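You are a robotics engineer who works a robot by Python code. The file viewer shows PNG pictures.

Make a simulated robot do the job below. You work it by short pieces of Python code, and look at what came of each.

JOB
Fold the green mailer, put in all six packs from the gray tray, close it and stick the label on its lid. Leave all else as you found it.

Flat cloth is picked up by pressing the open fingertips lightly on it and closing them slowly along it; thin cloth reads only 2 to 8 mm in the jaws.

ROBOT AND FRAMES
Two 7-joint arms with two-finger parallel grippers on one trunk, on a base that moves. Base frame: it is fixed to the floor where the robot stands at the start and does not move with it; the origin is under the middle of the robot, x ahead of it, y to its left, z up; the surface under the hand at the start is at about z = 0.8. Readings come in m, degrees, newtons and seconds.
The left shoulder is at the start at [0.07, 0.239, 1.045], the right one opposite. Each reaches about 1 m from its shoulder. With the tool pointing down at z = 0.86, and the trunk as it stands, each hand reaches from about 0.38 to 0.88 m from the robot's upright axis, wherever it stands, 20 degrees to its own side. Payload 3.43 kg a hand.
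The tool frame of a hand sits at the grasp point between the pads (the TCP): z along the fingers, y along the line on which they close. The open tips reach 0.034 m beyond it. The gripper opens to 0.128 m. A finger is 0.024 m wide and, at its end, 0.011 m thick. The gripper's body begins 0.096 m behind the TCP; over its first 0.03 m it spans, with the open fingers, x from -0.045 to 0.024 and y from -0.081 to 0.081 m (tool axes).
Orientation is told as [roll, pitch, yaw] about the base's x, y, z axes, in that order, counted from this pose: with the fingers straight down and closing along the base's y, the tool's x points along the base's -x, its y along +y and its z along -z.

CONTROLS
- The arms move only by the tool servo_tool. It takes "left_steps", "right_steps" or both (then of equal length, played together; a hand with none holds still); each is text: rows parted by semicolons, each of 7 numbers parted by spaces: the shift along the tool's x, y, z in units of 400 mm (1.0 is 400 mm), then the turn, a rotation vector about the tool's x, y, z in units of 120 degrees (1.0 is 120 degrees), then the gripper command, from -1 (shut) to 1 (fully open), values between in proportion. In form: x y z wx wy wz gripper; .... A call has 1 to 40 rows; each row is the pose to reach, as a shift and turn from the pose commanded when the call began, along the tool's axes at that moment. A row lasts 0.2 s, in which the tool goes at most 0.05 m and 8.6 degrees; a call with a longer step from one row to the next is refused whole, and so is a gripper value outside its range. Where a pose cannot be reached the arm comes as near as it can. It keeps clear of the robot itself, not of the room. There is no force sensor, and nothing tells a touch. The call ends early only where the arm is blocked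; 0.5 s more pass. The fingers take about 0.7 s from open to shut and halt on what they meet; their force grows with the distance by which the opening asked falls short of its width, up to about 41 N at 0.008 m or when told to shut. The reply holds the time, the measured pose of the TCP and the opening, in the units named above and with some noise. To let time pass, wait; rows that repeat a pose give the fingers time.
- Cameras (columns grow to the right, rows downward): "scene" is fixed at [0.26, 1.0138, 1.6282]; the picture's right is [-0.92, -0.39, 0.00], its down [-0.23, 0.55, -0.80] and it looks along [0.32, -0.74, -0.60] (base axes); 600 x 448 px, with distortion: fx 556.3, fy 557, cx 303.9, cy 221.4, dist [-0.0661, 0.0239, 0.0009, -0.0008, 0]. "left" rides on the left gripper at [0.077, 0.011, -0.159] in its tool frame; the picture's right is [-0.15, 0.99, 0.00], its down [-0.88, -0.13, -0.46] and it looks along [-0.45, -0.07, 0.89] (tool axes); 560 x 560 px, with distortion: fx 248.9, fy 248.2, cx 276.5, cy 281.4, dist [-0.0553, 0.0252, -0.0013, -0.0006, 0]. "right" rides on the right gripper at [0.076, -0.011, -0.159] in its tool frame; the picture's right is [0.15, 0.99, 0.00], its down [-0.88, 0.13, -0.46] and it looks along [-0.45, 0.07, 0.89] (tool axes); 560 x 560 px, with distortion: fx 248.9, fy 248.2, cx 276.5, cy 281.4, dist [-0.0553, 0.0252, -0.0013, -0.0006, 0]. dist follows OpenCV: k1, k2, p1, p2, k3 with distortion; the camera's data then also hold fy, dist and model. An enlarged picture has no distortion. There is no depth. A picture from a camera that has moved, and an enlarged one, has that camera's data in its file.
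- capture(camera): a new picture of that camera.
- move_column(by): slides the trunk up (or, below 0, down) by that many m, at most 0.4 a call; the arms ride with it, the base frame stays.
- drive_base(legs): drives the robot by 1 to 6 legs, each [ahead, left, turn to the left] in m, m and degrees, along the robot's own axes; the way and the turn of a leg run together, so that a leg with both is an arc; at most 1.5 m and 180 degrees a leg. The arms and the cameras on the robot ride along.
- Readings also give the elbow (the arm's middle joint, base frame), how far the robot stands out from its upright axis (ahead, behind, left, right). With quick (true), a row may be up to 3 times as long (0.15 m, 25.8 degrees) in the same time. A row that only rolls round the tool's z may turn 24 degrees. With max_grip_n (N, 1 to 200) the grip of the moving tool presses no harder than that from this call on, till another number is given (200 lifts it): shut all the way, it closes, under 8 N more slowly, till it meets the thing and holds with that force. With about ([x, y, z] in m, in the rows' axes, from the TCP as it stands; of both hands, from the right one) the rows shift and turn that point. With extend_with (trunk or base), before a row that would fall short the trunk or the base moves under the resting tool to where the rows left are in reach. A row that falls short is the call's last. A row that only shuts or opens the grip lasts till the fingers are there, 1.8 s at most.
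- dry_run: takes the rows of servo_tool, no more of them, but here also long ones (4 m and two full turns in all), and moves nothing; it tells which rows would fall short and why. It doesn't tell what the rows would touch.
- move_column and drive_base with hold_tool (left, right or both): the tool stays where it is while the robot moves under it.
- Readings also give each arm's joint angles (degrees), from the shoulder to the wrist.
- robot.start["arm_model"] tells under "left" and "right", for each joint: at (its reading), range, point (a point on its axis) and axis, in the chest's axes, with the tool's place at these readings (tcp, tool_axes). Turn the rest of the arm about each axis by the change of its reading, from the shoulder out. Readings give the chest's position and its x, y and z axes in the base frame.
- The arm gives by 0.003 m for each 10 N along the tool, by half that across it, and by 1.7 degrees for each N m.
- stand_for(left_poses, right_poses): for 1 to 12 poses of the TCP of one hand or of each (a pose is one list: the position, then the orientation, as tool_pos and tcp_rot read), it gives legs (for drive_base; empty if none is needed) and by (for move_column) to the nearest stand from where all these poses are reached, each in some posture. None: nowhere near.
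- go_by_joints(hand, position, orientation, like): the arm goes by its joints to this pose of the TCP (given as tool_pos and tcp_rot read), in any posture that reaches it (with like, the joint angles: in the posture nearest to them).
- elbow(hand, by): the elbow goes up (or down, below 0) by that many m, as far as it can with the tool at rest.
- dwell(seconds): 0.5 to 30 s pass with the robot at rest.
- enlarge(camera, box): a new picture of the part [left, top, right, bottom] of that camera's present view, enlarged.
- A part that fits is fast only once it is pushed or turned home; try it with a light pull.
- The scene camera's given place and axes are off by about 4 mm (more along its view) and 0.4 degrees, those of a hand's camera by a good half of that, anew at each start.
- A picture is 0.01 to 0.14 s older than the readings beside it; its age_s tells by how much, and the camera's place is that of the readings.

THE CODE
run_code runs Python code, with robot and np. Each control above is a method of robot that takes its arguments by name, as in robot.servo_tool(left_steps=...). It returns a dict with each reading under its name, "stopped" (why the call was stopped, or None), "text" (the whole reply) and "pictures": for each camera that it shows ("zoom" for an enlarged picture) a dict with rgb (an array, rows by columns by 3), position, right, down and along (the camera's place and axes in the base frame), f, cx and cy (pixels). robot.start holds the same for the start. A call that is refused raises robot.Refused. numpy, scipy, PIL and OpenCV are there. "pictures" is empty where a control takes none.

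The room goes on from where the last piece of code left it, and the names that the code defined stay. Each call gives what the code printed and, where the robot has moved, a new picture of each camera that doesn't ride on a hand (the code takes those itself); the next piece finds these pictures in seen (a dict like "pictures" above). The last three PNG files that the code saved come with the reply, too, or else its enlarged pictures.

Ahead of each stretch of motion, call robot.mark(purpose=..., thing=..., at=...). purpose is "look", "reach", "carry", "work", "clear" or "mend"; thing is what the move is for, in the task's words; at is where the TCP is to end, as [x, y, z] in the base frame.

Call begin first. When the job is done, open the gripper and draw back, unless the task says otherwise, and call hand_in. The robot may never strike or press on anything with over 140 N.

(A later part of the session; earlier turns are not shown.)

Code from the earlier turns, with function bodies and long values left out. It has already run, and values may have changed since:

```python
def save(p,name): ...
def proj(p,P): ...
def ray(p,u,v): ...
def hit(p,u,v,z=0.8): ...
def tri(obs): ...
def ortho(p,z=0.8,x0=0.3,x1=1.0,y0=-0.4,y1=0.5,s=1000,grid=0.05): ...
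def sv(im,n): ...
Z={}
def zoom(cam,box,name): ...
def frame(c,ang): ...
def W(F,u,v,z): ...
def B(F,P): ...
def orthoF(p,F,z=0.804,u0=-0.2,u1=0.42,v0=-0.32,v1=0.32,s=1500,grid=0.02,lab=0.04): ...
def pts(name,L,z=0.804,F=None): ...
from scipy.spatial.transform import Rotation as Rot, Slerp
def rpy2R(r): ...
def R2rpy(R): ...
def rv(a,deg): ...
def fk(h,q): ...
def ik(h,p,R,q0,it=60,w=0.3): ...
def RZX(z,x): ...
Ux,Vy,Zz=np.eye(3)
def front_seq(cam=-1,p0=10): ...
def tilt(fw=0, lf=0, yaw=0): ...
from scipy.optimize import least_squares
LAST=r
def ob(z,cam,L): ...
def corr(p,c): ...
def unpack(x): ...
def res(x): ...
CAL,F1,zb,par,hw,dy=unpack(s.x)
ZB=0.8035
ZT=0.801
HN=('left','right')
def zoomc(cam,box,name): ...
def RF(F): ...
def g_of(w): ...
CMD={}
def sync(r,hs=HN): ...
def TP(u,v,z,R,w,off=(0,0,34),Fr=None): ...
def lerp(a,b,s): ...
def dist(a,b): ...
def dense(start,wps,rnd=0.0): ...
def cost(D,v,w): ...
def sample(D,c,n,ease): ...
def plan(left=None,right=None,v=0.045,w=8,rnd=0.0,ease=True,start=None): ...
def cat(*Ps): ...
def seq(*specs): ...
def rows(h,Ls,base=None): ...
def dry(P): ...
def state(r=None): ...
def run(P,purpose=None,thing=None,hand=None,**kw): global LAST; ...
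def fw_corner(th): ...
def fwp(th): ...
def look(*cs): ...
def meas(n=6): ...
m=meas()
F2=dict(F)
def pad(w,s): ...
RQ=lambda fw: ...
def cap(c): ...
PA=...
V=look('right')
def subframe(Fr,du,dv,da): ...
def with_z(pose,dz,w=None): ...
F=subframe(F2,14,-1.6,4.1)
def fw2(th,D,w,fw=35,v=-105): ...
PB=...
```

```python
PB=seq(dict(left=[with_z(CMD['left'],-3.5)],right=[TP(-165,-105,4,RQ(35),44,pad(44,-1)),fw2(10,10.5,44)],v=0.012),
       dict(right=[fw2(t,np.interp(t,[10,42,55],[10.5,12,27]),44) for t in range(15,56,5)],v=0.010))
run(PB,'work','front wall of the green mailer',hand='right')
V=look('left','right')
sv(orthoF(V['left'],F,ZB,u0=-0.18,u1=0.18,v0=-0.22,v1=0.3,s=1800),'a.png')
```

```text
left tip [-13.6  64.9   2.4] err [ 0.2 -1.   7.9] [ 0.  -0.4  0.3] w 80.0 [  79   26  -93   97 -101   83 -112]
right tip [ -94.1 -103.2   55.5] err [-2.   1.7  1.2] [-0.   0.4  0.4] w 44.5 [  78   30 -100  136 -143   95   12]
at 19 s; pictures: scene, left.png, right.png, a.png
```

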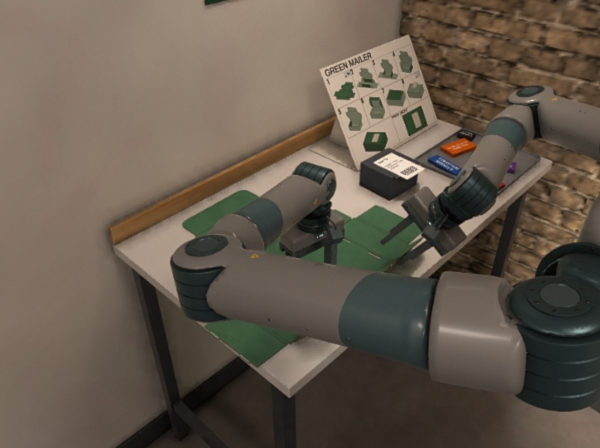

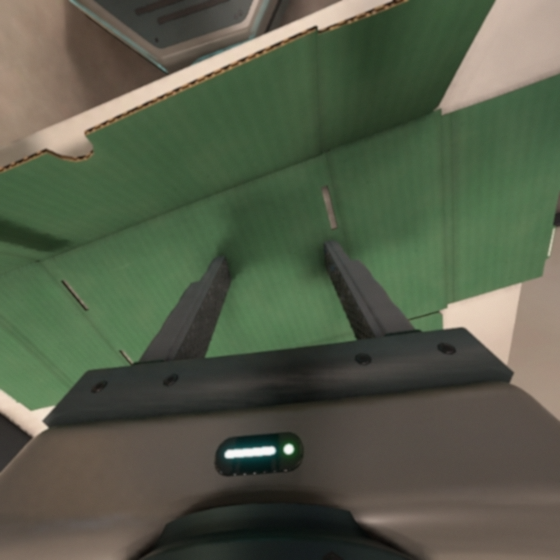

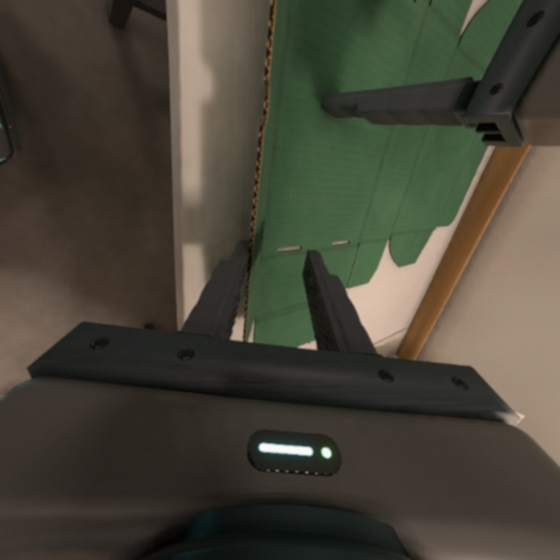

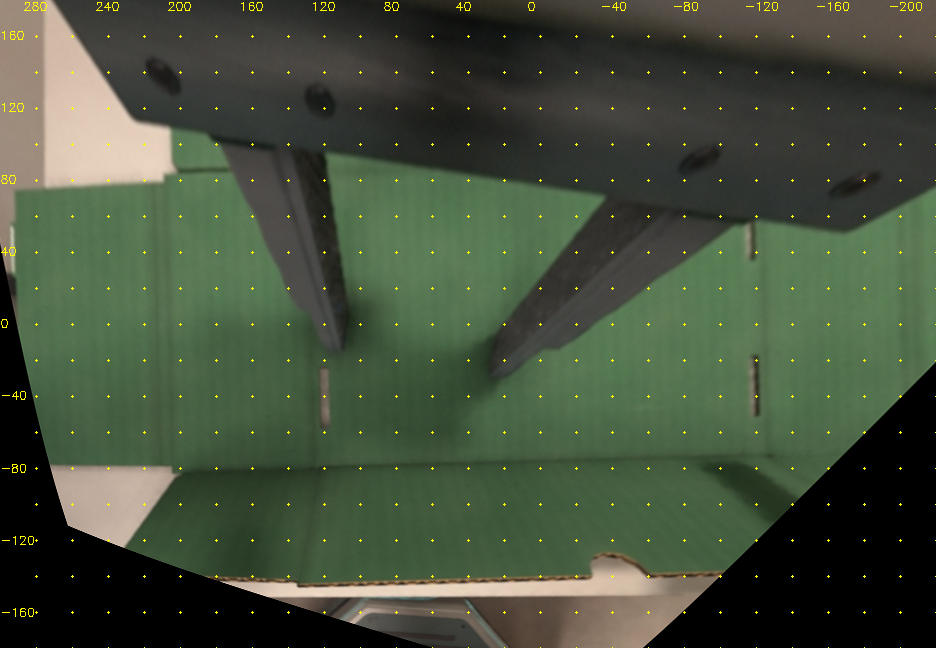

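```python
def fitF(obs,Fr=None):
    """obs: (pic,(u,v,z mm in the box),px,py) -> frame"""
    Fr=Fr or F
    def rs(x):
        G=subframe(Fr,*x); return np.concatenate([proj(p,W(G,a[0]/1e3,a[1]/1e3,ZT+a[2]/1e3))[0]-[x_,y_] for p,a,x_,y_ in obs])
    s=least_squares(rs,[0,0,0.]); print('shift',np.round(s.x,1),'res',np.round(s.fun,1)); return subframe(Fr,*s.x)
ZS=2.3
G=fitF([(V['left'],(-59.6,119,ZS),326,186),(V['left'],(-26.6,119,ZS),333,228),(V['left'],(-59.6,-119,ZS),63,281),(V['left'],(-26.6,-119,ZS),86,309),(V['right'],(-26.6,-119,ZS),301,248),(V['right'],(26.6,-119,ZS),331,243),(V['right'],(59.6,-119,ZS),349,241)])
def fwang(p,px,py,Fr,su=-1):
    o=B(Fr,p['position'])*1e3-[0,0,ZT*1e3]; d=RF(Fr).T@ray(p,px,py)
    a=np.array([o[0]-su*81,o[2]-1.2]);b=d[[0,2]]
    t=np.roots([b@b,2*a@b,a@a-77.5**2]); 
    return [(round(float(np.degrees(np.arctan2((a+b*k)[1],su*(a+b*k)[0]))),1),np.round(o+d*k)) for k in np.real(t)]
print(fwang(V['left'],47,150,G),fwang(V['left'],316,28,G),fwang(V['right'],268,50,G))
zoomc('right',[190,190,350,350],'z');
```

```text
shift [5.  1.7 1.2] res [-2.3  0.6  0.7  0.1 -0.5 -2.5  0.5 -1.1  1.5 -1.2  2.6  0.3  1.1  0.4]
[(-20.3, array([-154.,  -80.,  -26.])), (51.6, array([-129.,  -12.,   62.]))] [(-18.7, array([-154.,  142.,  -24.])), (50.7, array([-130.,  123.,   61.]))] [(-111.1, array([-53.,  66., -71.])), (49.1, array([-132.,   22.,   60.]))]
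at 19 s; pictures: z.png
```

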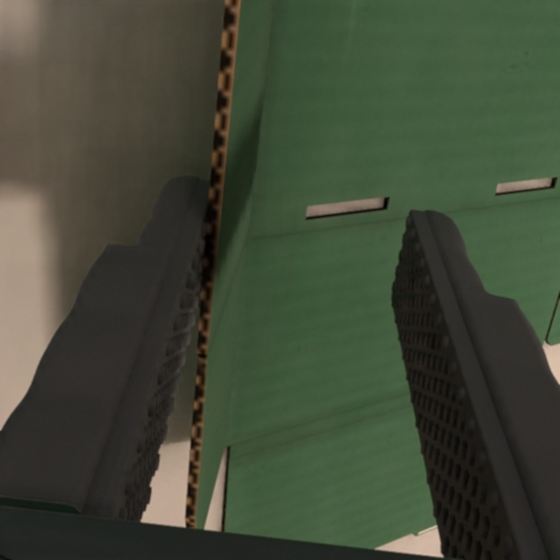

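```python
F=G
def fw3(th,w,r=55,v=-103):
    # near pad on the wall's outer face
    t=np.radians(th); return TP(-81-r*np.cos(t)-1.2*np.sin(t),v,1.2+r*np.sin(t)-1.2*np.cos(t),RQ(90-th),w,pad(max(w,2.4),-1))
PB=seq(dict(right=[fw3(56,34),fw3(62,22),fw3(67,10),fw3(70,3)],v=0.006,w=4),dict(right=[fw3(70,0)],ease=False))
run(PB,'reach','front wall of the green mailer',max_grip_n=20)
V=look('left','right')
```

```text
left tip [-17.2  63.6   2.4] err [ 0.2 -1.   7.9] [ 0.  -0.4  0.3] w 80.0 [  79   26  -93   97 -102   83 -112]
right tip [-100.7 -102.9   52. ] err [-0.7  0.  -0.8] [-0.1  0.3  0.5] w 2.6 [  81   31  -96  128 -122   88    3]
at 21 s; pictures: scene, left.png, right.png
```

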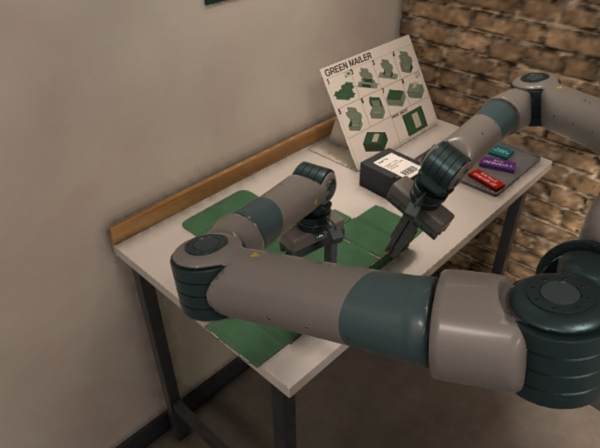

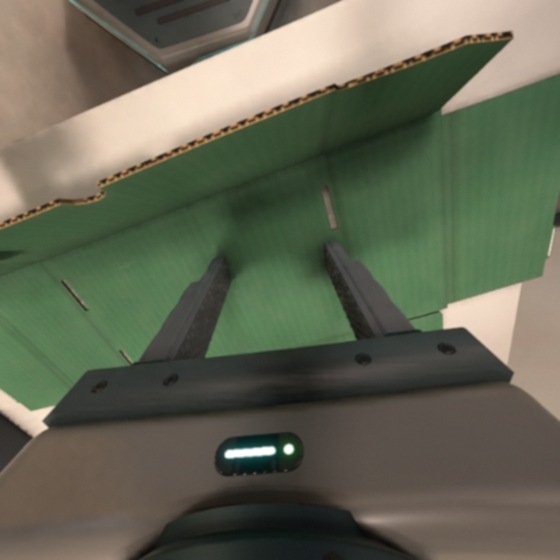

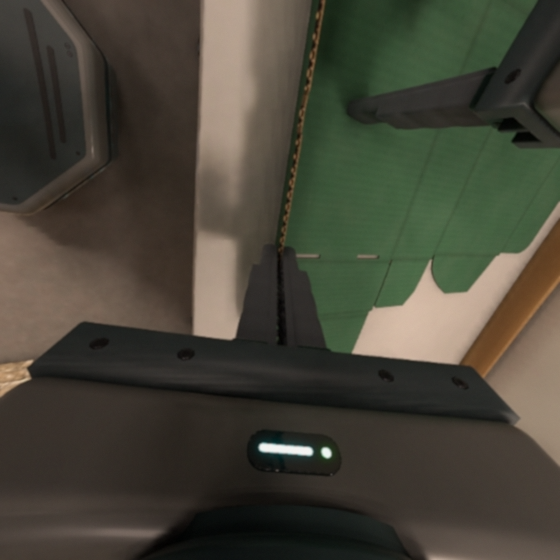

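```python
def fw4(th,w=0,r=55,v=-103):
    t=np.radians(th); return TP(-81-r*np.cos(t),v,1.2+r*np.sin(t),RQ(90-th),w)
PB=seq(dict(left=[with_z(CMD['left'],55)],right=[fw4(76),fw4(82)],v=0.04),
       dict(left=[TP(-25,95,105,tilt(0,0,10),65),TP(-81,168,100,tilt(0,0,90),40)],right=[fw4(t) for t in [88,94,100,106,112,118]],v=0.04,w=8,rnd=0.0),
       dict(right=[fw4(t) for t in [112,106,100,95,90]],w=7),
       dict(right=[fw4(90,40)],ease=False))
dry(PB)
```

```text
24 rows: every row is in reach
at 21 s; pictures: scene
```

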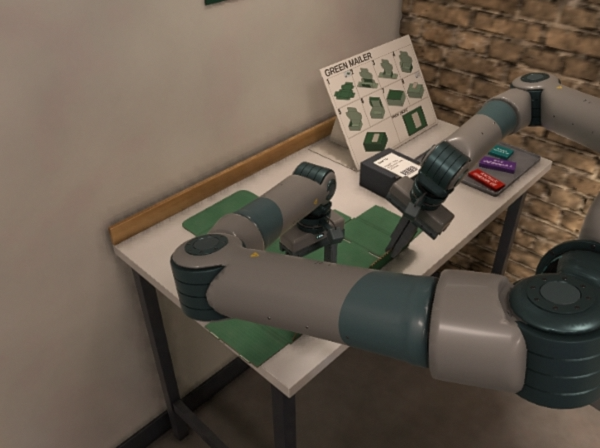

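```python
PB=seq(dict(left=[with_z(CMD['left'],60),TP(-25,100,105,tilt(0,0,15),65),TP(-50,135,105,tilt(0,0,45),55)],right=[fw4(t) for t in [75,80,85,90]],v=0.04,rnd=0.03,ease=False),
       dict(left=[TP(-81,168,100,tilt(0,0,90),40)],right=[fw4(t) for t in [95,100,106,112,118]],v=0.04,w=8),
       dict(right=[fw4(t) for t in [112,106,100,95,90]],w=7),
       dict(right=[fw4(90,40)],ease=False))
run(PB,'work','front wall of the green mailer',hand='right')
V=look('left','right')
```

```text
left tip [-82.  170.5  99.6] err [-1.2  2.3 -0.4] [ 0.3 -0.3 -0.3] w 40.9 [ 84  42 -87 119 -94  92  -9]
right tip [ -80.  -101.    57.2] err [1.  2.2 1. ] [-0.3 -0.1  0.2] w 39.5 [ 83  28 -92 108 -98  87 -14]
at 26 s; pictures: scene, left.png, right.png
```

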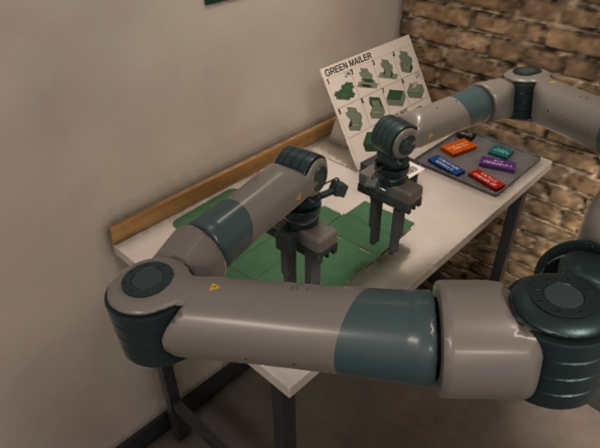

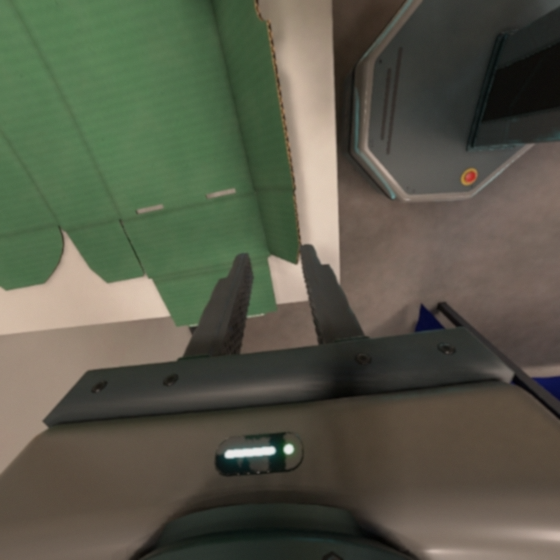

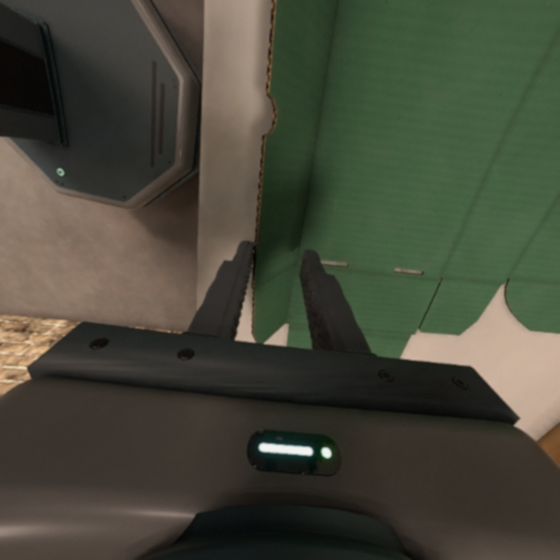

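```python
G=fitF([(V['left'],(-59.6,119,ZS),235,191),(V['left'],(-26.6,119,ZS),208,196),(V['left'],(26.6,119,ZS),163,207),(V['left'],(59.6,119,ZS),137,212),(V['right'],(-26.6,-119,ZS),347,264),(V['right'],(26.6,-119,ZS),394,269),(V['right'],(59.6,-119,ZS),423,272)])
print(fwang(V['left'],283,110,G),fwang(V['right'],272,50,G),fwang(V['right'],259,200,G))
zoomc('right',[190,190,350,350],'z');zoomc('scene',[330,180,450,300],'z2');
```

```text
shift [21.2  2.5  2.4] res [ 0.  -0.5 -1.   0.6  0.4 -0.7  0.4  0.1  0.1 -0.   0.2 -0.3 -0.4 -0.4]
[(-51.3, array([-129.,   46.,  -59.])), (56.9, array([-123.,   63.,   66.]))] [(-53.8, array([-127.,   68.,  -61.])), (58.8, array([-121.,   30.,   67.]))] [(-52.0, array([-129.,  -73.,  -60.])), (57.8, array([-122.,  -52.,   67.]))]
at 26 s; pictures: z.png, z2.png
```

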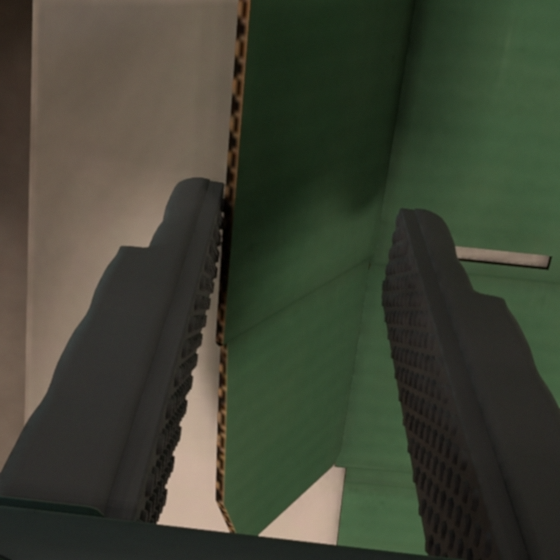

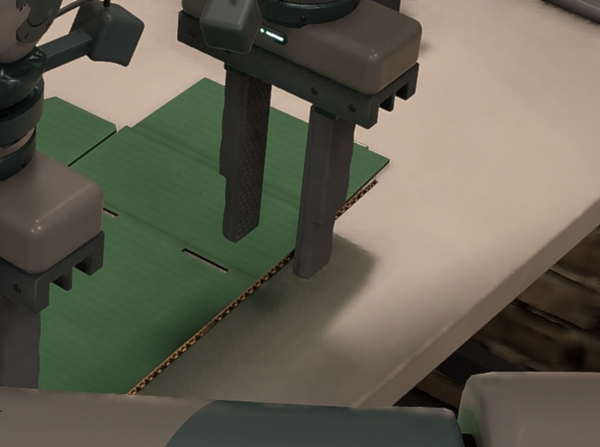

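```python
F=G
sync(LAST,['left'])
def fw5(th,fw,w=44,r=57,v=-103,dz=0):
    t=np.radians(th); return TP(-81-r*np.cos(t)-1.4*np.sin(t),v,1.5+r*np.sin(t)-1.4*np.cos(t)+dz,RQ(fw),w,pad(w,-1))
print(B(F,CMD['right'][0])*1e3)
PA=seq(dict(left=[TP(-55,130,105,tilt(0,0,50),65),TP(22,70,70,tilt(),80),TP(22,70,12,tilt(),80)],rnd=0.04),dict(left=[TP(22,70,-5.5,tilt(),80)],v=0.012))
PB=plan(right=[fw5(66,10,r=66),fw5(78,12,r=61),fw5(90,10,r=59)]+[fw5(t,np.interp(t,[90,130],[10,20]),dz=np.interp(t,[155,170],[0,2])) for t in range(100,166,5)],v=0.016)
dry(cat(PA,PB))
```

```text
[-106.6086 -101.0326  891.2   ]
25 rows: every row is in reach
at 26 s; pictures: scene
```

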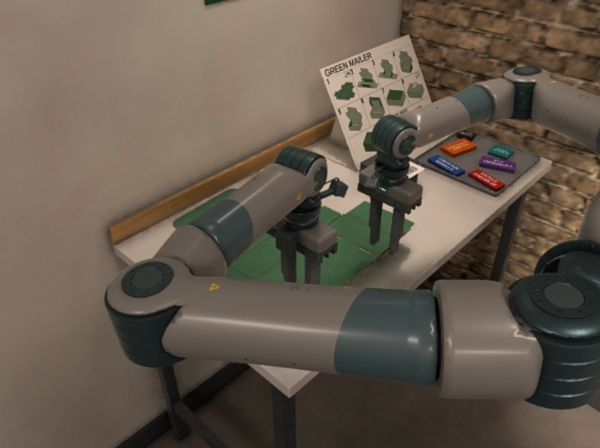

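```python
run(PA,'reach','base of the green mailer')
run(PB,'work','front wall of the green mailer')
V=look('left','right')
```

```text
left tip [21.2 69.   1.6] err [-0.7 -1.   7.1] [-0.   0.2  0.2] w 79.9 [  79   24  -91   85 -100   83 -110]
right tip [-107.9  -99.6   56.7] err [-1.4  1.6  0.5] [-0.3 -0.2  0.2] w 39.5 [ 83  28 -92 108 -98  87 -14]
left tip [21.9 68.8  1.6] err [-0.2 -1.2  7.1] [ 0.  -0.1  0.5] w 79.9 [  79   23  -91   84 -100   83 -110]
right tip [  -9.4 -101.4   37.1] err [-3.2  1.5 10.8] [-0.1  1.   0.5] w 44.4 [  82   27  -95  105 -118   77  -16]
at 32 s; pictures: scene, left.png, right.png
```

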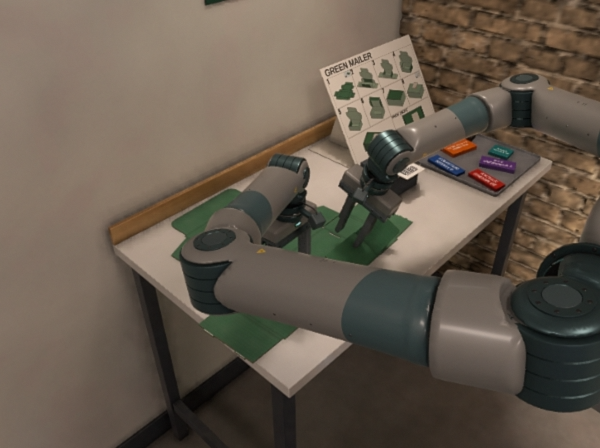

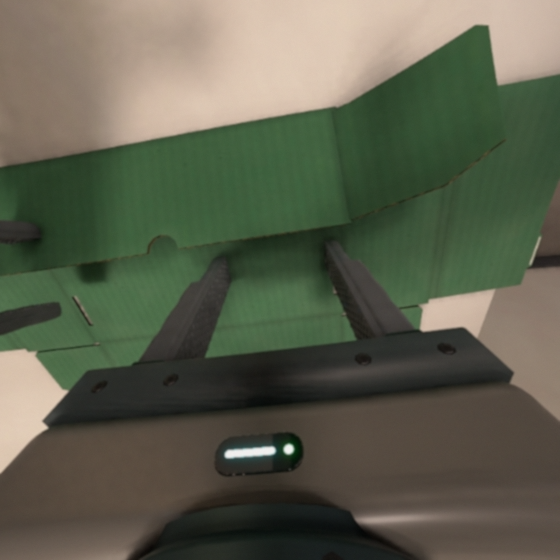

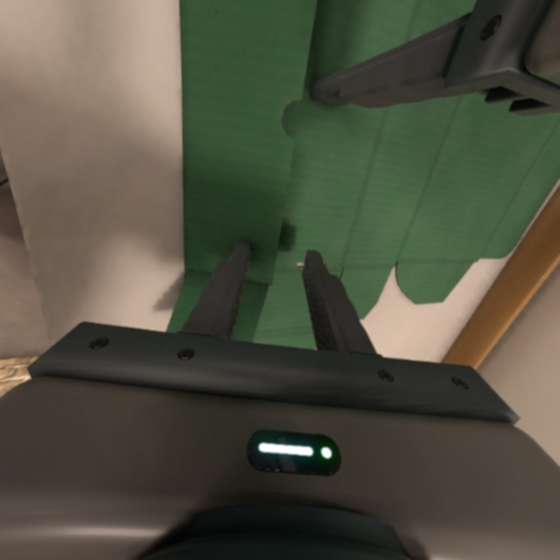

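```python
print(fwang(V['left'],178,245,F),fwang(V['left'],348,220,F),fwang(V['right'],290,160,F))
zoomc('left',[300,10,540,250],'z');zoomc('right',[150,200,330,350],'z2')
PB=plan(right=[fw5(t,np.interp(t,[90,130],[5,20]),w=np.interp(t,[90,150],[60,44])) for t in range(150,89,-10)]+[TP(-115,-103,55,RQ(0),70,pad(70,-1))],v=0.025)
run(PB,'work','front wall of the green mailer')
V=look('left')
V['right']=cap('right')
```

```text
[(174.2, array([-4., -5.,  9.])), (154.8, array([-11.,   6.,  34.]))] [(176.5, array([ -4., 129.,   6.])), (152.8, array([-12., 122.,  37.]))] [(157.7, array([ -8., -27.,  31.])), (157.7, array([ -8., -27.,  31.]))]
left tip [21.6 68.6  2.2] err [-0.3 -1.4  7.7] [-0.   0.1  0.4] w 79.9 [  79   24  -91   85 -100   84 -110]
right tip [ -80.2 -101.9   55.8] err [-0.3  1.1  0.8] [ 0.  -0.1  0.4] w 70.0 [ 84  26 -92 103 -97  86 -21]
at 35 s; pictures: scene, z.png, z2.png, left.png
```

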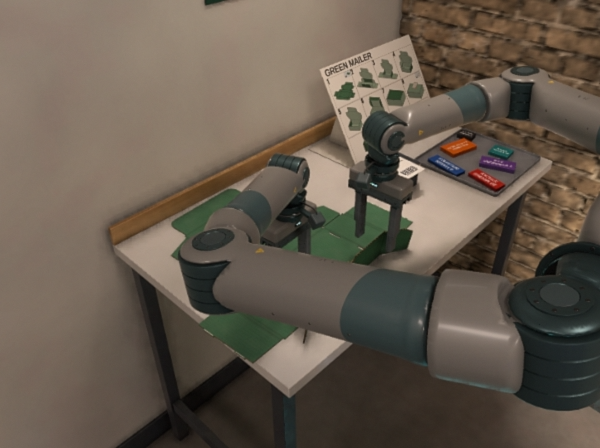

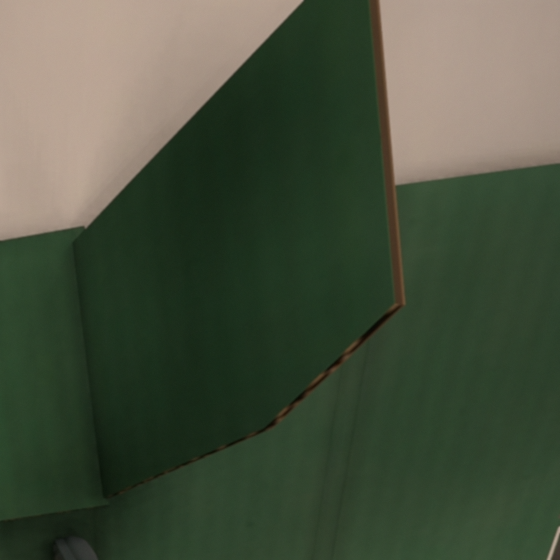

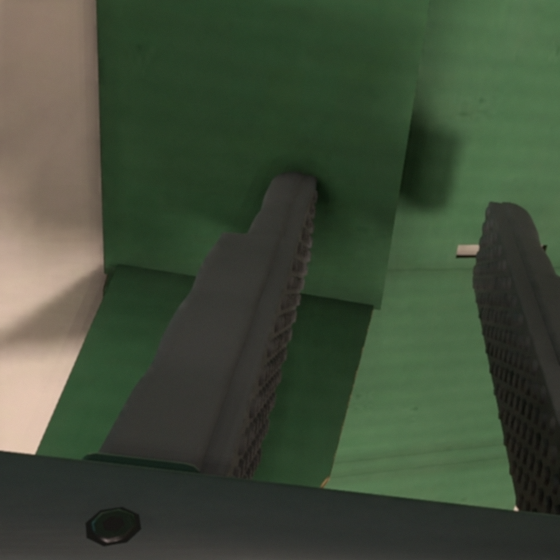

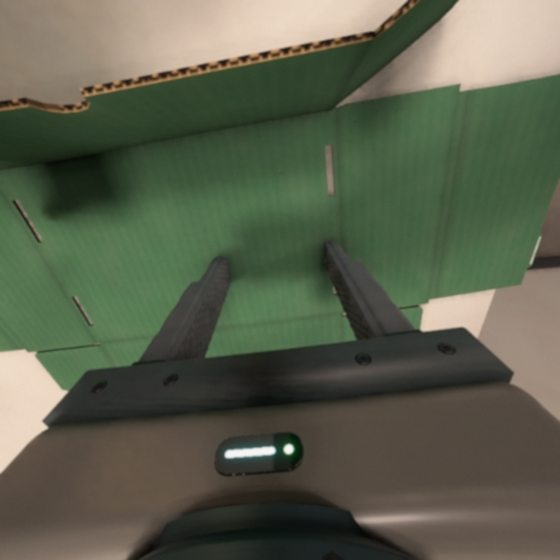

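```python
save(V['right'],'right.png')
G=fitF([(V['left'],(-59.6,119,ZS),329,146),(V['left'],(-26.6,119,ZS),331,195),(V['left'],(-59.6,-119,ZS),15,201),(V['left'],(-26.6,-119,ZS),41,241),(V['left'],(26.6,-119,ZS),75,297),(V['left'],(59.6,-119,ZS),91,324)])
print(fwang(V['left'],84,93,G),fwang(V['left'],372,35,G))
zoomc('right',[180,180,400,350],'z');zoomc('scene',[340,190,440,280],'z2');
```

```text
shift [ 3.3 -1.6  0.4] res [-1.3  0.3 -0.5 -0.1  1.3 -0.9  0.6  0.1 -0.5 -1.1  0.7  0.4]
[(-49.7, array([-131.,  -70.,  -58.])), (81.6, array([-92.,  11.,  78.]))] [(-48.9, array([-132.,  169.,  -57.])), (81.2, array([-93., 123.,  78.]))]
at 35 s; pictures: right.png, z.png, z2.png
```

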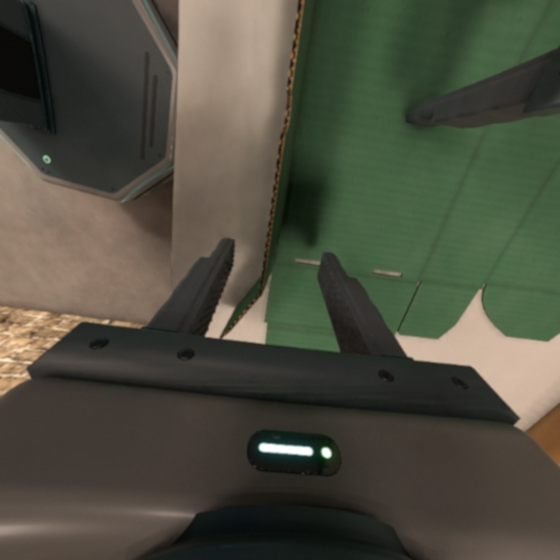

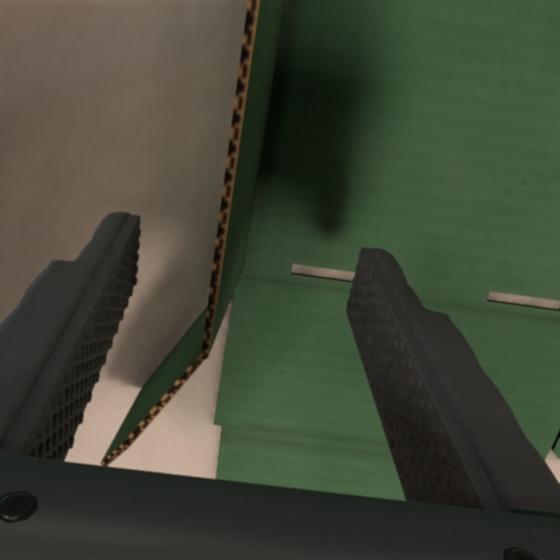

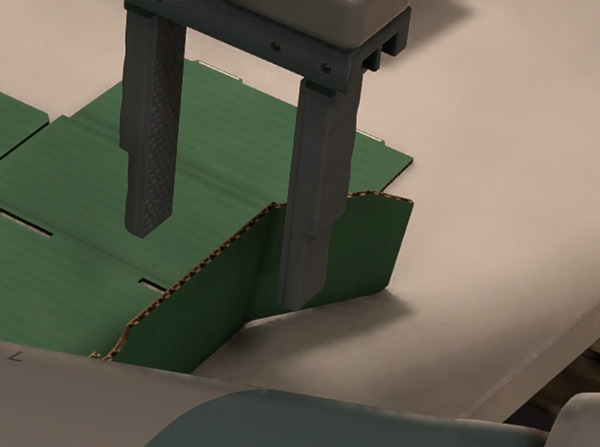

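```python
F=G
HZ=1.3
def earpt(su,sv,th,be,s,h,n=0):
    """point (mm, box frame) on the ear of wall su (-1 front,+1 back), side sv; axes es (along the ear), eh (up the wall)"""
    t=np.radians(th);b=np.radians(be)
    eh=np.array([su*np.cos(t),0,np.sin(t)]); ni=np.array([-su*np.sin(t),0,np.cos(t)])
    es=np.cos(b)*np.array([0,sv,0])+np.sin(b)*ni; en=-np.sin(b)*np.array([0,sv,0])+np.cos(b)*ni
    return np.array([su*81,sv*122,HZ])+h*eh+s*es+n*en,es,eh,en
def Wm(a,Fr=None): return W(Fr or F,a[0]/1e3,a[1]/1e3,ZT+a[2]/1e3)
def fitear(su,sv,obs,x0):
    s=least_squares(lambda x:np.concatenate([proj(p,Wm(earpt(su,sv,x[0],x[1],s_,h_)[0]))[0]-[a,b] for p,s_,h_,a,b in obs]),x0); print(np.round(s.x,1),np.round(s.fun,1)); return s.x
fitear(-1,-1,[(Z['z2'],0,76,272,204),(Z['z2'],52.6,72.7,372,192),(Z['z2'],77.5,60,413,202),(Z['z'],0,76,207,355),(Z['z'],52.6,72.7,118,447)],[82,-20])
def earpose(su,sv,th,be,w,s=48,h=50,n=0,lean=0):
    p,es,eh,en=earpt(su,sv,th,be,s,h,n); z=-(eh*np.cos(np.radians(lean))+es*np.sin(np.radians(lean)))
    return TP(*p,RZX(z,-es),w)
PA=seq(dict(right=[earpose(-1,-1,82,-8,70,s=20,h=56),earpose(-1,-1,82,-24,40,h=50)],v=0.03),dict(right=[earpose(-1,-1,82,-24,0)],ease=False))
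st=dict(CMD);st['right']=PA['right'][-1]
PB=plan(right=[earpose(-1,-1,np.interp(b,[-24,30],[82,86]),b,0) for b in range(-14,151,8)]+[earpose(-1,-1,86,150,0)],start=st,w=8.3)
dry(cat(PA,PB))
```

```text
[ 80.9 -29.2] [ 1.8  2.3  2.1  1.   1.4  2.4  2.  -3.7  7.5 -3.6]
29 rows: every row is in reach
at 35 s; pictures: scene
```

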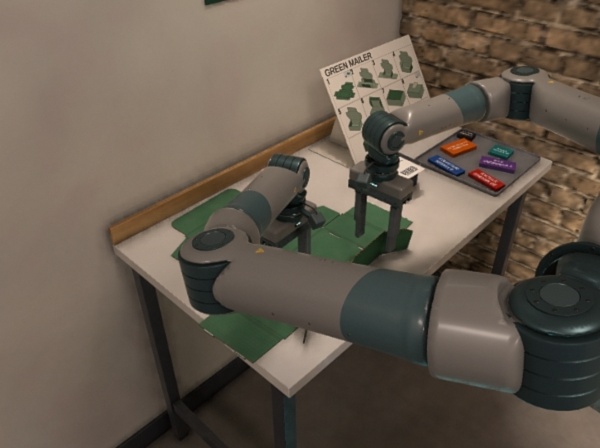

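```python
PA=seq(dict(right=[earpose(-1,-1,82,-5,68,s=20,h=55),earpose(-1,-1,82,-8,56,h=50)],v=0.03),dict(right=[earpose(-1,-1,82,-4,0)],ease=False),dict(right=[earpose(-1,-1,82,-4,0)],ease=False))
run(PA,'reach','front right ear of the green mailer',max_grip_n=15)
PB=plan(right=[earpose(-1,-1,np.interp(b,[-4,30],[82,86]),b,0) for b in range(4,149,8)]+[earpose(-1,-1,86,150,0)],w=8.3)
run(PB,'work','front right ear of the green mailer')
V=look('left','right')
```

```text
left tip [18.7 70.1  2.2] err [-0.3 -1.4  7.7] [0.  0.1 0.4] w 79.7 [  79   24  -91   85 -100   84 -110]
right tip [ -91.6 -169.    50.1] err [-0.3  0.9 -0.2] [-0.1 -0.   0.4] w 42.2 [  84   37  -94  113 -105   82  -17]
left tip [18.7 70.1  2.2] err [-0.3 -1.4  7.7] [0.  0.1 0.3] w 79.7 [  79   24  -91   85 -100   83 -110]
right tip [-60.6 -80.6  52.4] err [ 0.   0.  -0.5] [-0.3  0.   0.2] w 1.9 [  88   23  -99  101  -97   79 -169]
at 41 s; pictures: scene, left.png, right.png
```

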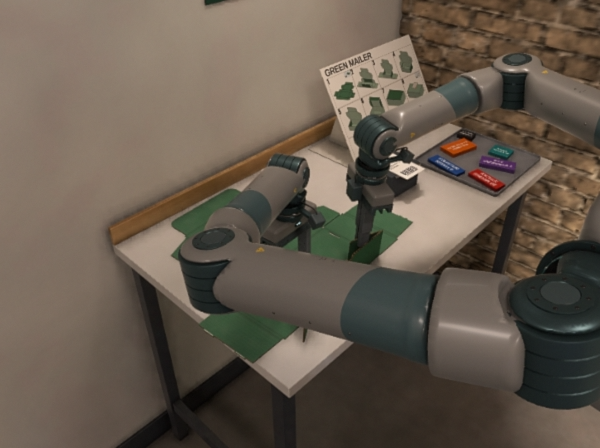

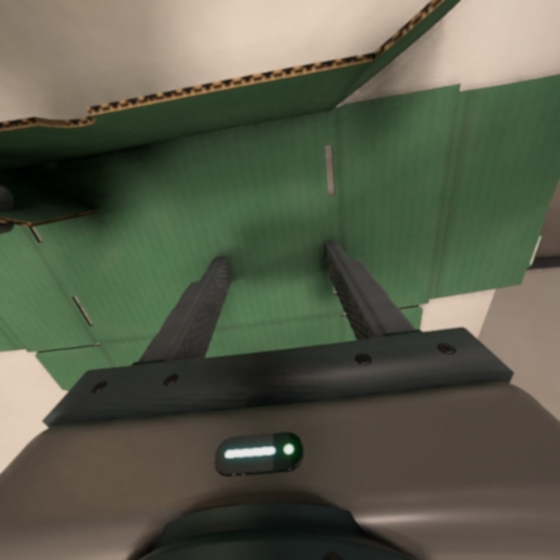

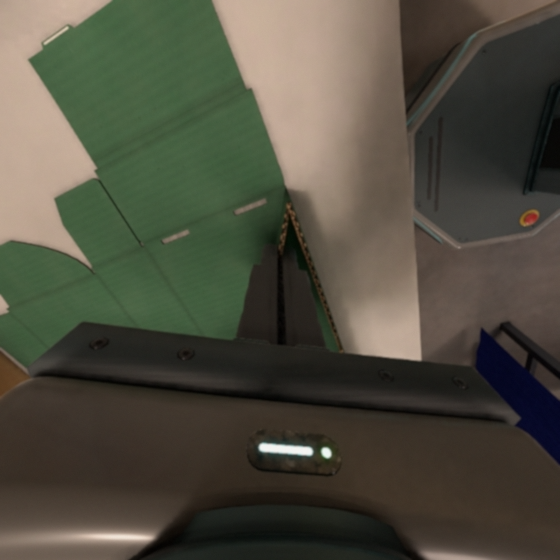

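```python
PB=seq(dict(right=[earpose(-1,-1,np.interp(b,[90,150],[83,86]),b,0) for b in range(142,101,-8)]+[earpose(-1,-1,83,92,14),earpose(-1,-1,82,85,44)],w=8.3))
run(PB,'clear','front right ear of the green mailer',max_grip_n=200)
V=look('left','right')
zoomc('right',[170,120,390,340],'z');
```

```text
left tip [18.8 70.2  2.2] err [-0.2 -1.4  7.7] [0.  0.1 0.3] w 79.7 [  79   24  -91   85 -100   83 -110]
right tip [ -39.3 -124.8   57.7] err [1.3 1.3 0.3] [ 0.1 -0.   0.2] w 43.7 [  87   29  -97  102 -102   79 -108]
at 44 s; pictures: scene, left.png, right.png, z.png
```

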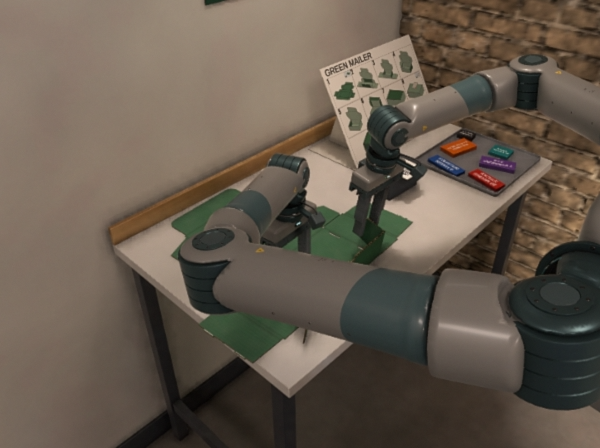

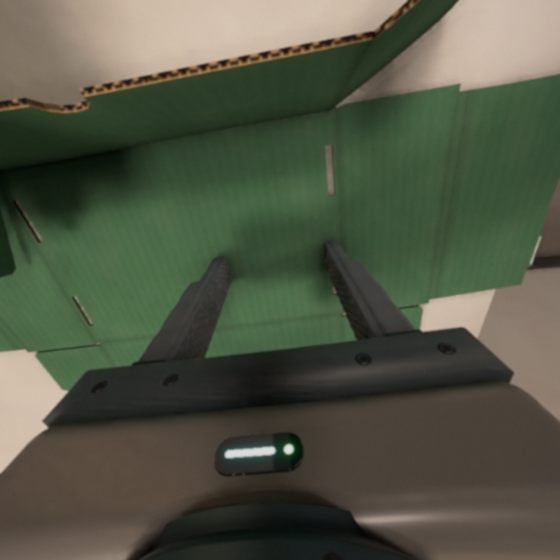

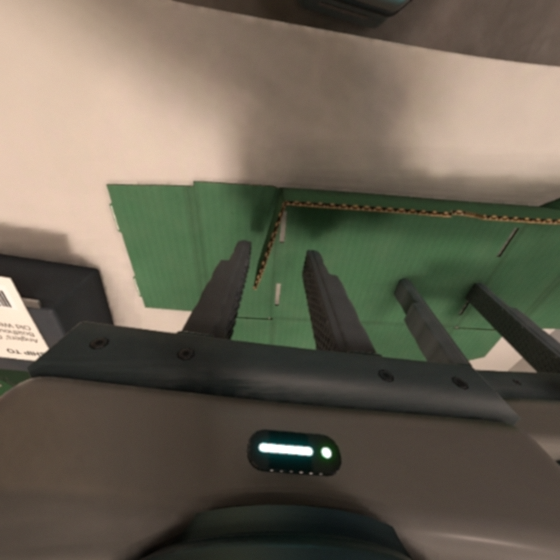

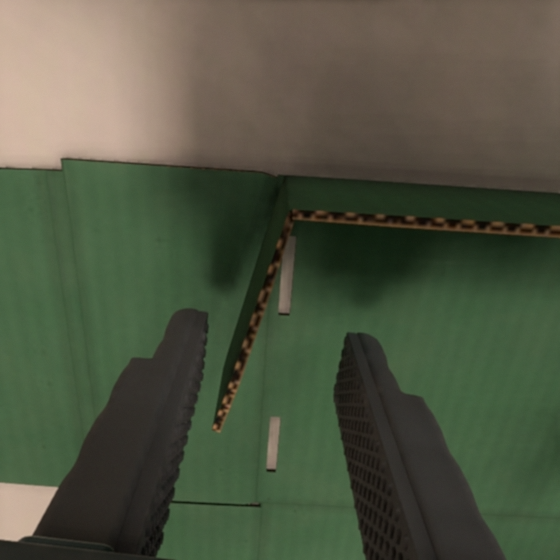

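```python
fitear(-1,-1,[(Z['z'],0,76,293,214),(Z['z'],77.5,60,217,430)],[82,80])
sv(orthoF(V['right'],F,ZB,u0=-0.24,u1=0.2,v0=-0.42,v1=0.2,s=1500),'a.png')
def robot_in(Fr=None):
    x,y,hd=LAST['robot x, y, heading']; return np.round(B(Fr or F,[x,y,0])[:2]*1e3),round(hd-(Fr or F)['ang'],1),LAST['chest position'][2]
print(robot_in())
def ikF(h,pose,ru,rvv,rhd,cz,q):
    Rr=rv(Zz,F['ang']+rhd); c=W(F,ru/1e3,rvv/1e3,cz)+Rr@[0.005,0,0]
    return ik(h,Rr.T@(pose[0]-c),Rr.T@pose[1],q,it=50)
KR=[TP(118,-150,0,tilt(),100),TP(118,-150,50,tilt(0,25),80)]+[earpose(1,-1,t,90,0,s=48,h=52,lean=62) for t in (0,30,60,90)]
KL=[TP(20,70,0,tilt(),80),earpose(-1,1,82,-20,0),earpose(-1,1,82,150,0),TP(100,180,40,tilt(0,-45),0),TP(0,280,0,tilt(0,-35),0)]
for ru in (-580,-550,-520):
  for rvv in (-20,30):
    for cz in (1.12,1.2):
        out=[]
        for h,K in (('right',KR),('left',KL)):
            q=np.array(LAST[h+'_joint angles']);o=[]
            for p in K:
                q,e,m,_=ikF(h,p,ru,rvv,0,cz,q);o.append(int(m) if e<2e-3 else -1)
            out.append(o)
        print(ru,rvv,cz,out)
```

```text
[80.2 75.7] [-2.6 -1.3 -1.8  6.4]
(array([-645.,   65.]), np.float64(-7.9), 1.1974)
-580 -20 1.12 [[33, 35, -1, -1, -1, -1], [34, 10, 21, 18, 20]]
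-580 -20 1.2 [[37, 32, -1, -1, -1, -1], [37, 12, 22, 12, 14]]
-580 30 1.12 [[33, 30, -1, -1, -1, -1], [35, 12, 24, 23, 26]]
-580 30 1.2 [[37, 27, -1, -1, -1, -1], [37, 13, 25, 17, 21]]
-550 -20 1.12 [[33, 39, -1, -1, -1, -1], [34, 5, 15, 21, 22]]
-550 -20 1.2 [[37, 36, -1, -1, -1, -1], [37, 7, 17, 15, 16]]
-550 30 1.12 [[33, 34, -1, -1, -1, -1], [35, 7, 19, 26, 28]]
-550 30 1.2 [[37, 31, -1, -1, -1, -1], [37, 8, 20, 20, 23]]
-520 -20 1.12 [[34, 41, -1, -1, -1, -1], [33, 0, 10, 24, 23]]
-520 -20 1.2 [[37, 41, -1, -1, -1, -1], [36, 2, 12, 18, 18]]
-520 30 1.12 [[33, 38, -1, -1, -1, -1], [35, 2, 14, 29, 31]]
-520 30 1.2 [[37, 35, -1, -1, -1, -1], [37, 4, 16, 23, 25]]
at 44 s; pictures: a.png
```

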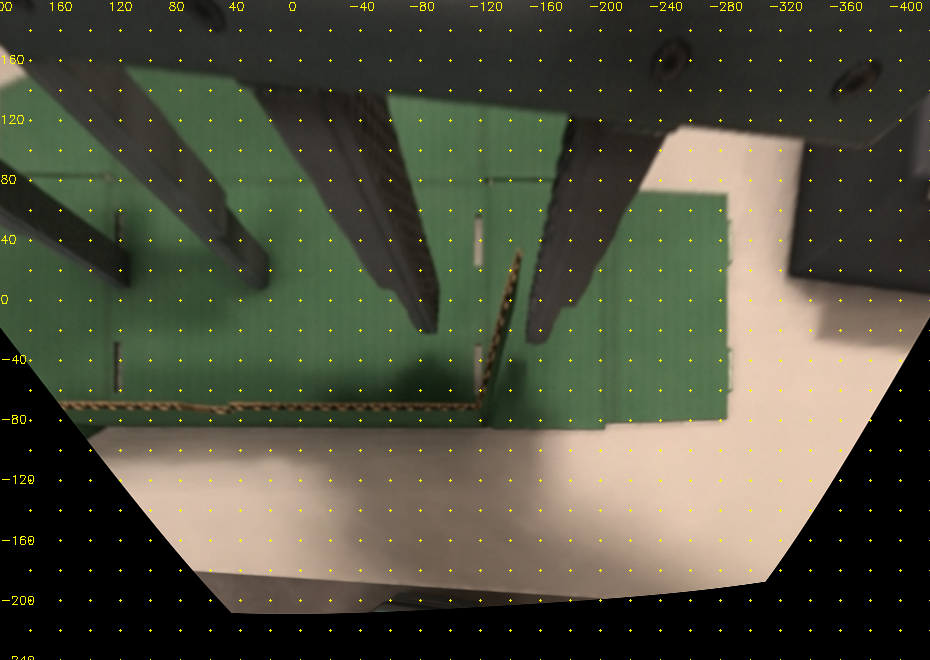

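```python
def brp(th,w,lean=25,s=45,h=38,dz=0):
    p=earpt(1,-1,th,90,s,h)[0]; return TP(p[0],p[1],p[2]+dz,tilt(th-lean),w)
for lean in (20,30):
  KR=[TP(118,-150,0,tilt(),100),TP(118,-150,50,tilt(0,25),80)]+[brp(t,0,lean) for t in (0,30,60,75,90)]
  for ru in (-610,-580,-550):
    for rvv in (0,50):
      for cz in (1.12,1.2,1.28):
        out=[]
        for h,K in (('right',KR),):
            q=np.array(LAST[h+'_joint angles']);o=[]
            for p in K:
                q,e,m,_=ikF(h,p,ru,rvv,0,cz,q);o.append(int(m) if e<2e-3 else -1)
            out.append(o)
        print(lean,ru,rvv,cz,out,np.round(q))
```

```text
20 -610 0 1.12 [[32, 28, 9, 36, 24, 6, -1]] [ 104.   12. -146.  130. -164.   96.  -34.]
20 -610 0 1.2 [[37, 25, 9, 39, 19, -1, -1]] [  95.    7. -147.  123. -164.   96.  -27.]
20 -610 0 1.28 [[35, 20, -1, -1, -1, -1, -1]] [ 163.  -23.  -88.    2.  -90.  115. -172.]
20 -610 50 1.12 [[32, 24, 10, 35, 22, 3, -1]] [ 102.   24. -145.  134. -164.   94.  -41.]
20 -610 50 1.2 [[34, 20, 11, 39, 18, -1, -1]] [  96.   14. -147.  125. -164.   95.  -29.]
20 -610 50 1.28 [[32, 15, -1, -1, -1, -1, -1]] [ 150.  -23.  -92.    2.  -93.  114. -172.]
20 -580 0 1.12 [[33, 33, 14, 35, 18, 5, -1]] [ 104.    9. -147.  134. -164.  101.  -29.]
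20 -580 0 1.2 [[37, 30, 18, 39, 18, -1, -1]] [  94.    6. -147.  126. -164.  101.  -25.]
20 -580 0 1.28 [[41, 25, 19, 43, 9, -1, -1]] [  85.    3. -147.  117. -164.  100.  -23.]
20 -580 50 1.12 [[33, 28, 14, 35, 16, 1, -1]] [ 103.   18. -147.  137. -164.   99.  -34.]
20 -580 50 1.2 [[37, 25, 18, 39, 16, -1, -1]] [  95.   13. -147.  129. -164.  100.  -27.]
20 -580 50 1.28 [[37, 20, 18, 43, 7, -1, -1]] [  86.    9. -147.  120. -164.   99.  -23.]
20 -550 0 1.12 [[33, 37, 17, 35, 13, 5, -1]] [ 103.    7. -147.  138. -164.  106.  -26.]
20 -550 0 1.2 [[37, 34, 20, 38, 17, -1, -1]] [  93.    4. -147.  130. -164.  107.  -23.]
20 -550 0 1.28 [[42, 30, 24, 42, 7, -1, -1]] [  84.    2. -147.  120. -164.  105.  -21.]
20 -550 50 1.12 [[33, 32, 16, 35, 11, 0, -1]] [ 102.   16. -147.  141. -164.  105.  -30.]
20 -550 50 1.2 [[37, 29, 20, 38, 15, -1, -1]] [  93.   11. -147.  133. -164.  106.  -25.]
20 -550 50 1.28 [[42, 25, 24, 42, 5, -1, -1]] [  85.    8. -147.  123. -164.  104.  -21.]
30 -610 0 1.12 [[32, 28, -1, -1, -1, -1, -1]] [  98.  -23.  -84.    2.  -81.   96. -172.]
30 -610 0 1.2 [[37, 25, -1, -1, -1, -1, -1]] [ 126.  -23.  -88.    2.  -87.  101. -172.]
30 -610 0 1.28 [[35, 20, -1, -1, -1, -1, -1]] [ 141.  -23.  -91.    2.  -93.  107. -172.]
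30 -610 50 1.12 [[32, 24, -1, -1, -1, -1, -1]] [ 103.  -23.  -83.    2.  -80.  101. -172.]
30 -610 50 1.2 [[34, 20, -1, -1, -1, -1, -1]] [ 128.  -23.  -89.    2.  -89.  104. -172.]
30 -610 50 1.28 [[32, 15, -1, -1, -1, -1, -1]] [ 145.  -23.  -93.    2.  -95.  109. -172.]
30 -580 0 1.12 [[33, 33, -1, 31, 25, 14, -1]] [  93.   28. -123.  135. -164.   95.  -59.]
30 -580 0 1.2 [[37, 30, -1, 34, 27, 9, -1]] [  93.   18. -140.  128. -164.   92.  -43.]
30 -580 0 1.28 [[41, 25, -1, -1, -1, -1, -1]] [ 117.  -23.  -88.    2.  -87.  101. -172.]
30 -580 50 1.12 [[33, 28, -1, 30, 23, 12, -1]] [  87.   39. -116.  137. -164.   92.  -69.]
30 -580 50 1.2 [[37, 25, -1, -1, -1, -1, -1]] [  95.  -23.  -80.    2.  -76.  102. -172.]
30 -580 50 1.28 [[37, 20, -1, -1, -1, -1, -1]] [ 118.  -23.  -89.    2.  -88.  103. -172.]
30 -550 0 1.12 [[33, 37, 6, 31, 19, 9, -1]] [  95.   25. -127.  139. -164.   99.  -53.]
30 -550 0 1.2 [[37, 34, 9, 35, 22, 8, -1]] [  94.   14. -144.  132. -164.   96.  -36.]
30 -550 0 1.28 [[42, 30, -1, 38, 22, -1, -1]] [  88.    8. -147.  123. -164.   95.  -28.]
30 -550 50 1.12 [[33, 32, 6, 31, 17, 7, -1]] [  89.   37. -122.  142. -164.   96.  -64.]
30 -550 50 1.2 [[37, 29, 10, 34, 20, 5, -1]] [  92.   26. -142.  136. -164.   95.  -45.]
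30 -550 50 1.28 [[42, 25, 9, 38, 21, -1, -1]] [  88.   16. -147.  126. -164.   93.  -31.]
at 44 s; pictures: none, as the robot has not moved
```

```python
def brp(th,w,lean=25,s=45,h=38,be=90,dz=0):
    p,es,eh,en=earpt(1,-1,th,be,s,h); z=-(es*np.cos(np.radians(lean))+eh*np.sin(np.radians(lean)))
    return TP(p[0],p[1],p[2]+dz,RZX(z,-eh),w)
for dd in (60,80,100):
  ru,rvv=-645+dd*0.99,65-dd*0.137
  for cz in (1.14,1.197):
    for lean in (24,30):
      for be in (90,65):
        KR=[TP(118,-136,0,tilt(),128),TP(118,-130,70,tilt(0,25),80)]+[brp(t,0,lean,be=np.interp(t,[30,90],[90,be])) for t in (0,30,60,75,90)]
        out=[]
        for h,K in (('right',KR),('left',KL)):
            q=np.array(LAST[h+'_joint angles']);o=[]
            for p in K:
                q,e,m,_=ikF(h,p,ru,rvv,-7.9,cz,q);o.append(int(m) if e<2e-3 else -1)
            out.append(o)
        print(dd,cz,lean,be,out)
```

```text
60 1.14 24 90 [[33, 24, -1, -1, -1, -1, -1], [35, 8, 21, 25, 29]]
60 1.14 24 65 [[33, 24, -1, -1, -1, -1, -1], [35, 8, 21, 25, 29]]
60 1.14 30 90 [[33, 24, -1, -1, -1, -1, -1], [35, 8, 21, 25, 29]]
60 1.14 30 65 [[33, 24, -1, -1, -1, -1, -1], [35, 8, 21, 25, 29]]
60 1.197 24 90 [[34, 22, -1, -1, -1, -1, -1], [37, 10, 22, 21, 25]]
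60 1.197 24 65 [[34, 22, -1, -1, -1, -1, -1], [37, 10, 22, 21, 25]]
60 1.197 30 90 [[34, 22, -1, -1, -1, -1, -1], [37, 10, 22, 21, 25]]
60 1.197 30 65 [[34, 22, -1, -1, -1, -1, -1], [37, 10, 22, 21, 25]]
80 1.14 24 90 [[34, 28, 7, 35, 23, 6, -1], [35, 5, 17, 27, 30]]
80 1.14 24 65 [[34, 28, 7, 35, 23, 12, 2], [35, 5, 17, 27, 30]]
80 1.14 30 90 [[34, 28, -1, -1, -1, -1, -1], [35, 5, 17, 27, 30]]
80 1.14 30 65 [[34, 28, -1, -1, -1, -1, -1], [35, 5, 17, 27, 30]]
80 1.197 24 90 [[37, 26, 3, 38, 24, -1, -1], [37, 6, 19, 23, 26]]
80 1.197 24 65 [[37, 26, 3, 38, 25, 6, 0], [37, 6, 19, 23, 26]]
80 1.197 30 90 [[37, 26, -1, -1, -1, -1, -1], [37, 6, 19, 23, 26]]
80 1.197 30 65 [[37, 26, -1, -1, -1, -1, -1], [37, 6, 19, 23, 26]]
100 1.14 24 90 [[34, 31, 10, 35, 19, 5, -1], [35, 1, 14, 29, 31]]
100 1.14 24 65 [[34, 31, 10, 35, 19, 11, 1], [35, 1, 14, 29, 31]]
100 1.14 30 90 [[34, 31, 0, 32, 23, 13, -1], [35, 1, 14, 29, 31]]
100 1.14 30 65 [[34, 31, 0, 32, 23, 14, 4], [35, 1, 14, 29, 31]]
100 1.197 24 90 [[37, 29, 13, 38, 22, -1, -1], [37, 3, 15, 24, 27]]
100 1.197 24 65 [[37, 29, 13, 38, 22, 5, -1], [37, 3, 15, 24, 27]]
100 1.197 30 90 [[37, 29, -1, -1, -1, -1, -1], [37, 3, 15, 24, 27]]
100 1.197 30 65 [[37, 29, -1, -1, -1, -1, -1], [37, 3, 15, 24, 27]]
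at 44 s; pictures: none, as the robot has not moved
```

```python
run(plan(right=[TP(0,-128,55,tilt(2),80),TP(27,-128,32,tilt(0,1.5),128)],rnd=0.02),'reach','back right ear of the green mailer')
robot.mark(purpose='reach',thing='back right ear of the green mailer',at=list(np.round(Wm([114,-140,66]),3)))
LAST=robot.drive_base(legs=[[0.088,0,0]],hold_tool='left'); print(LAST['stopped'],robot_in()); state()
V=look('right'); V['left']=cap('left')
sv(orthoF(V['right'],F,ZB,u0=-0.06,u1=0.2,v0=-0.30,v1=0.0,s=3000,grid=0.01,lab=0.02),'a.png')
sv(orthoF(V['left'],F,ZB,u0=-0.18,u1=0.18,v0=-0.22,v1=0.3,s=1800),'b.png')
```

```text
left tip [18.8 70.2  2.2] err [-0.2 -1.4  7.7] [0.  0.1 0.3] w 79.7 [  79   24  -91   85 -100   83 -110]
right tip [  27.5 -125.8   31.6] err [ 0.6  2.3 -0.4] [-0.2  0.1  0.4] w 127.8 [  85   21  -96   77  -92   80 -131]
None (array([-561.,   50.]), np.float64(-8.0), 1.1991)
left tip [22.2 68.5  2.8] err [ 2.9 -3.   8.3] [-0.  -0.4  0.2] w 79.6 [  78   29  -93  104 -103   84  -96]
right tip [ 115.  -137.8   33. ] err [88.  -9.6  1. ] [-0.2 -0.   0.3] w 127.8 [  85   21  -96   78  -92   80 -131]
at 47 s; pictures: scene, right.png, a.png, b.png
```

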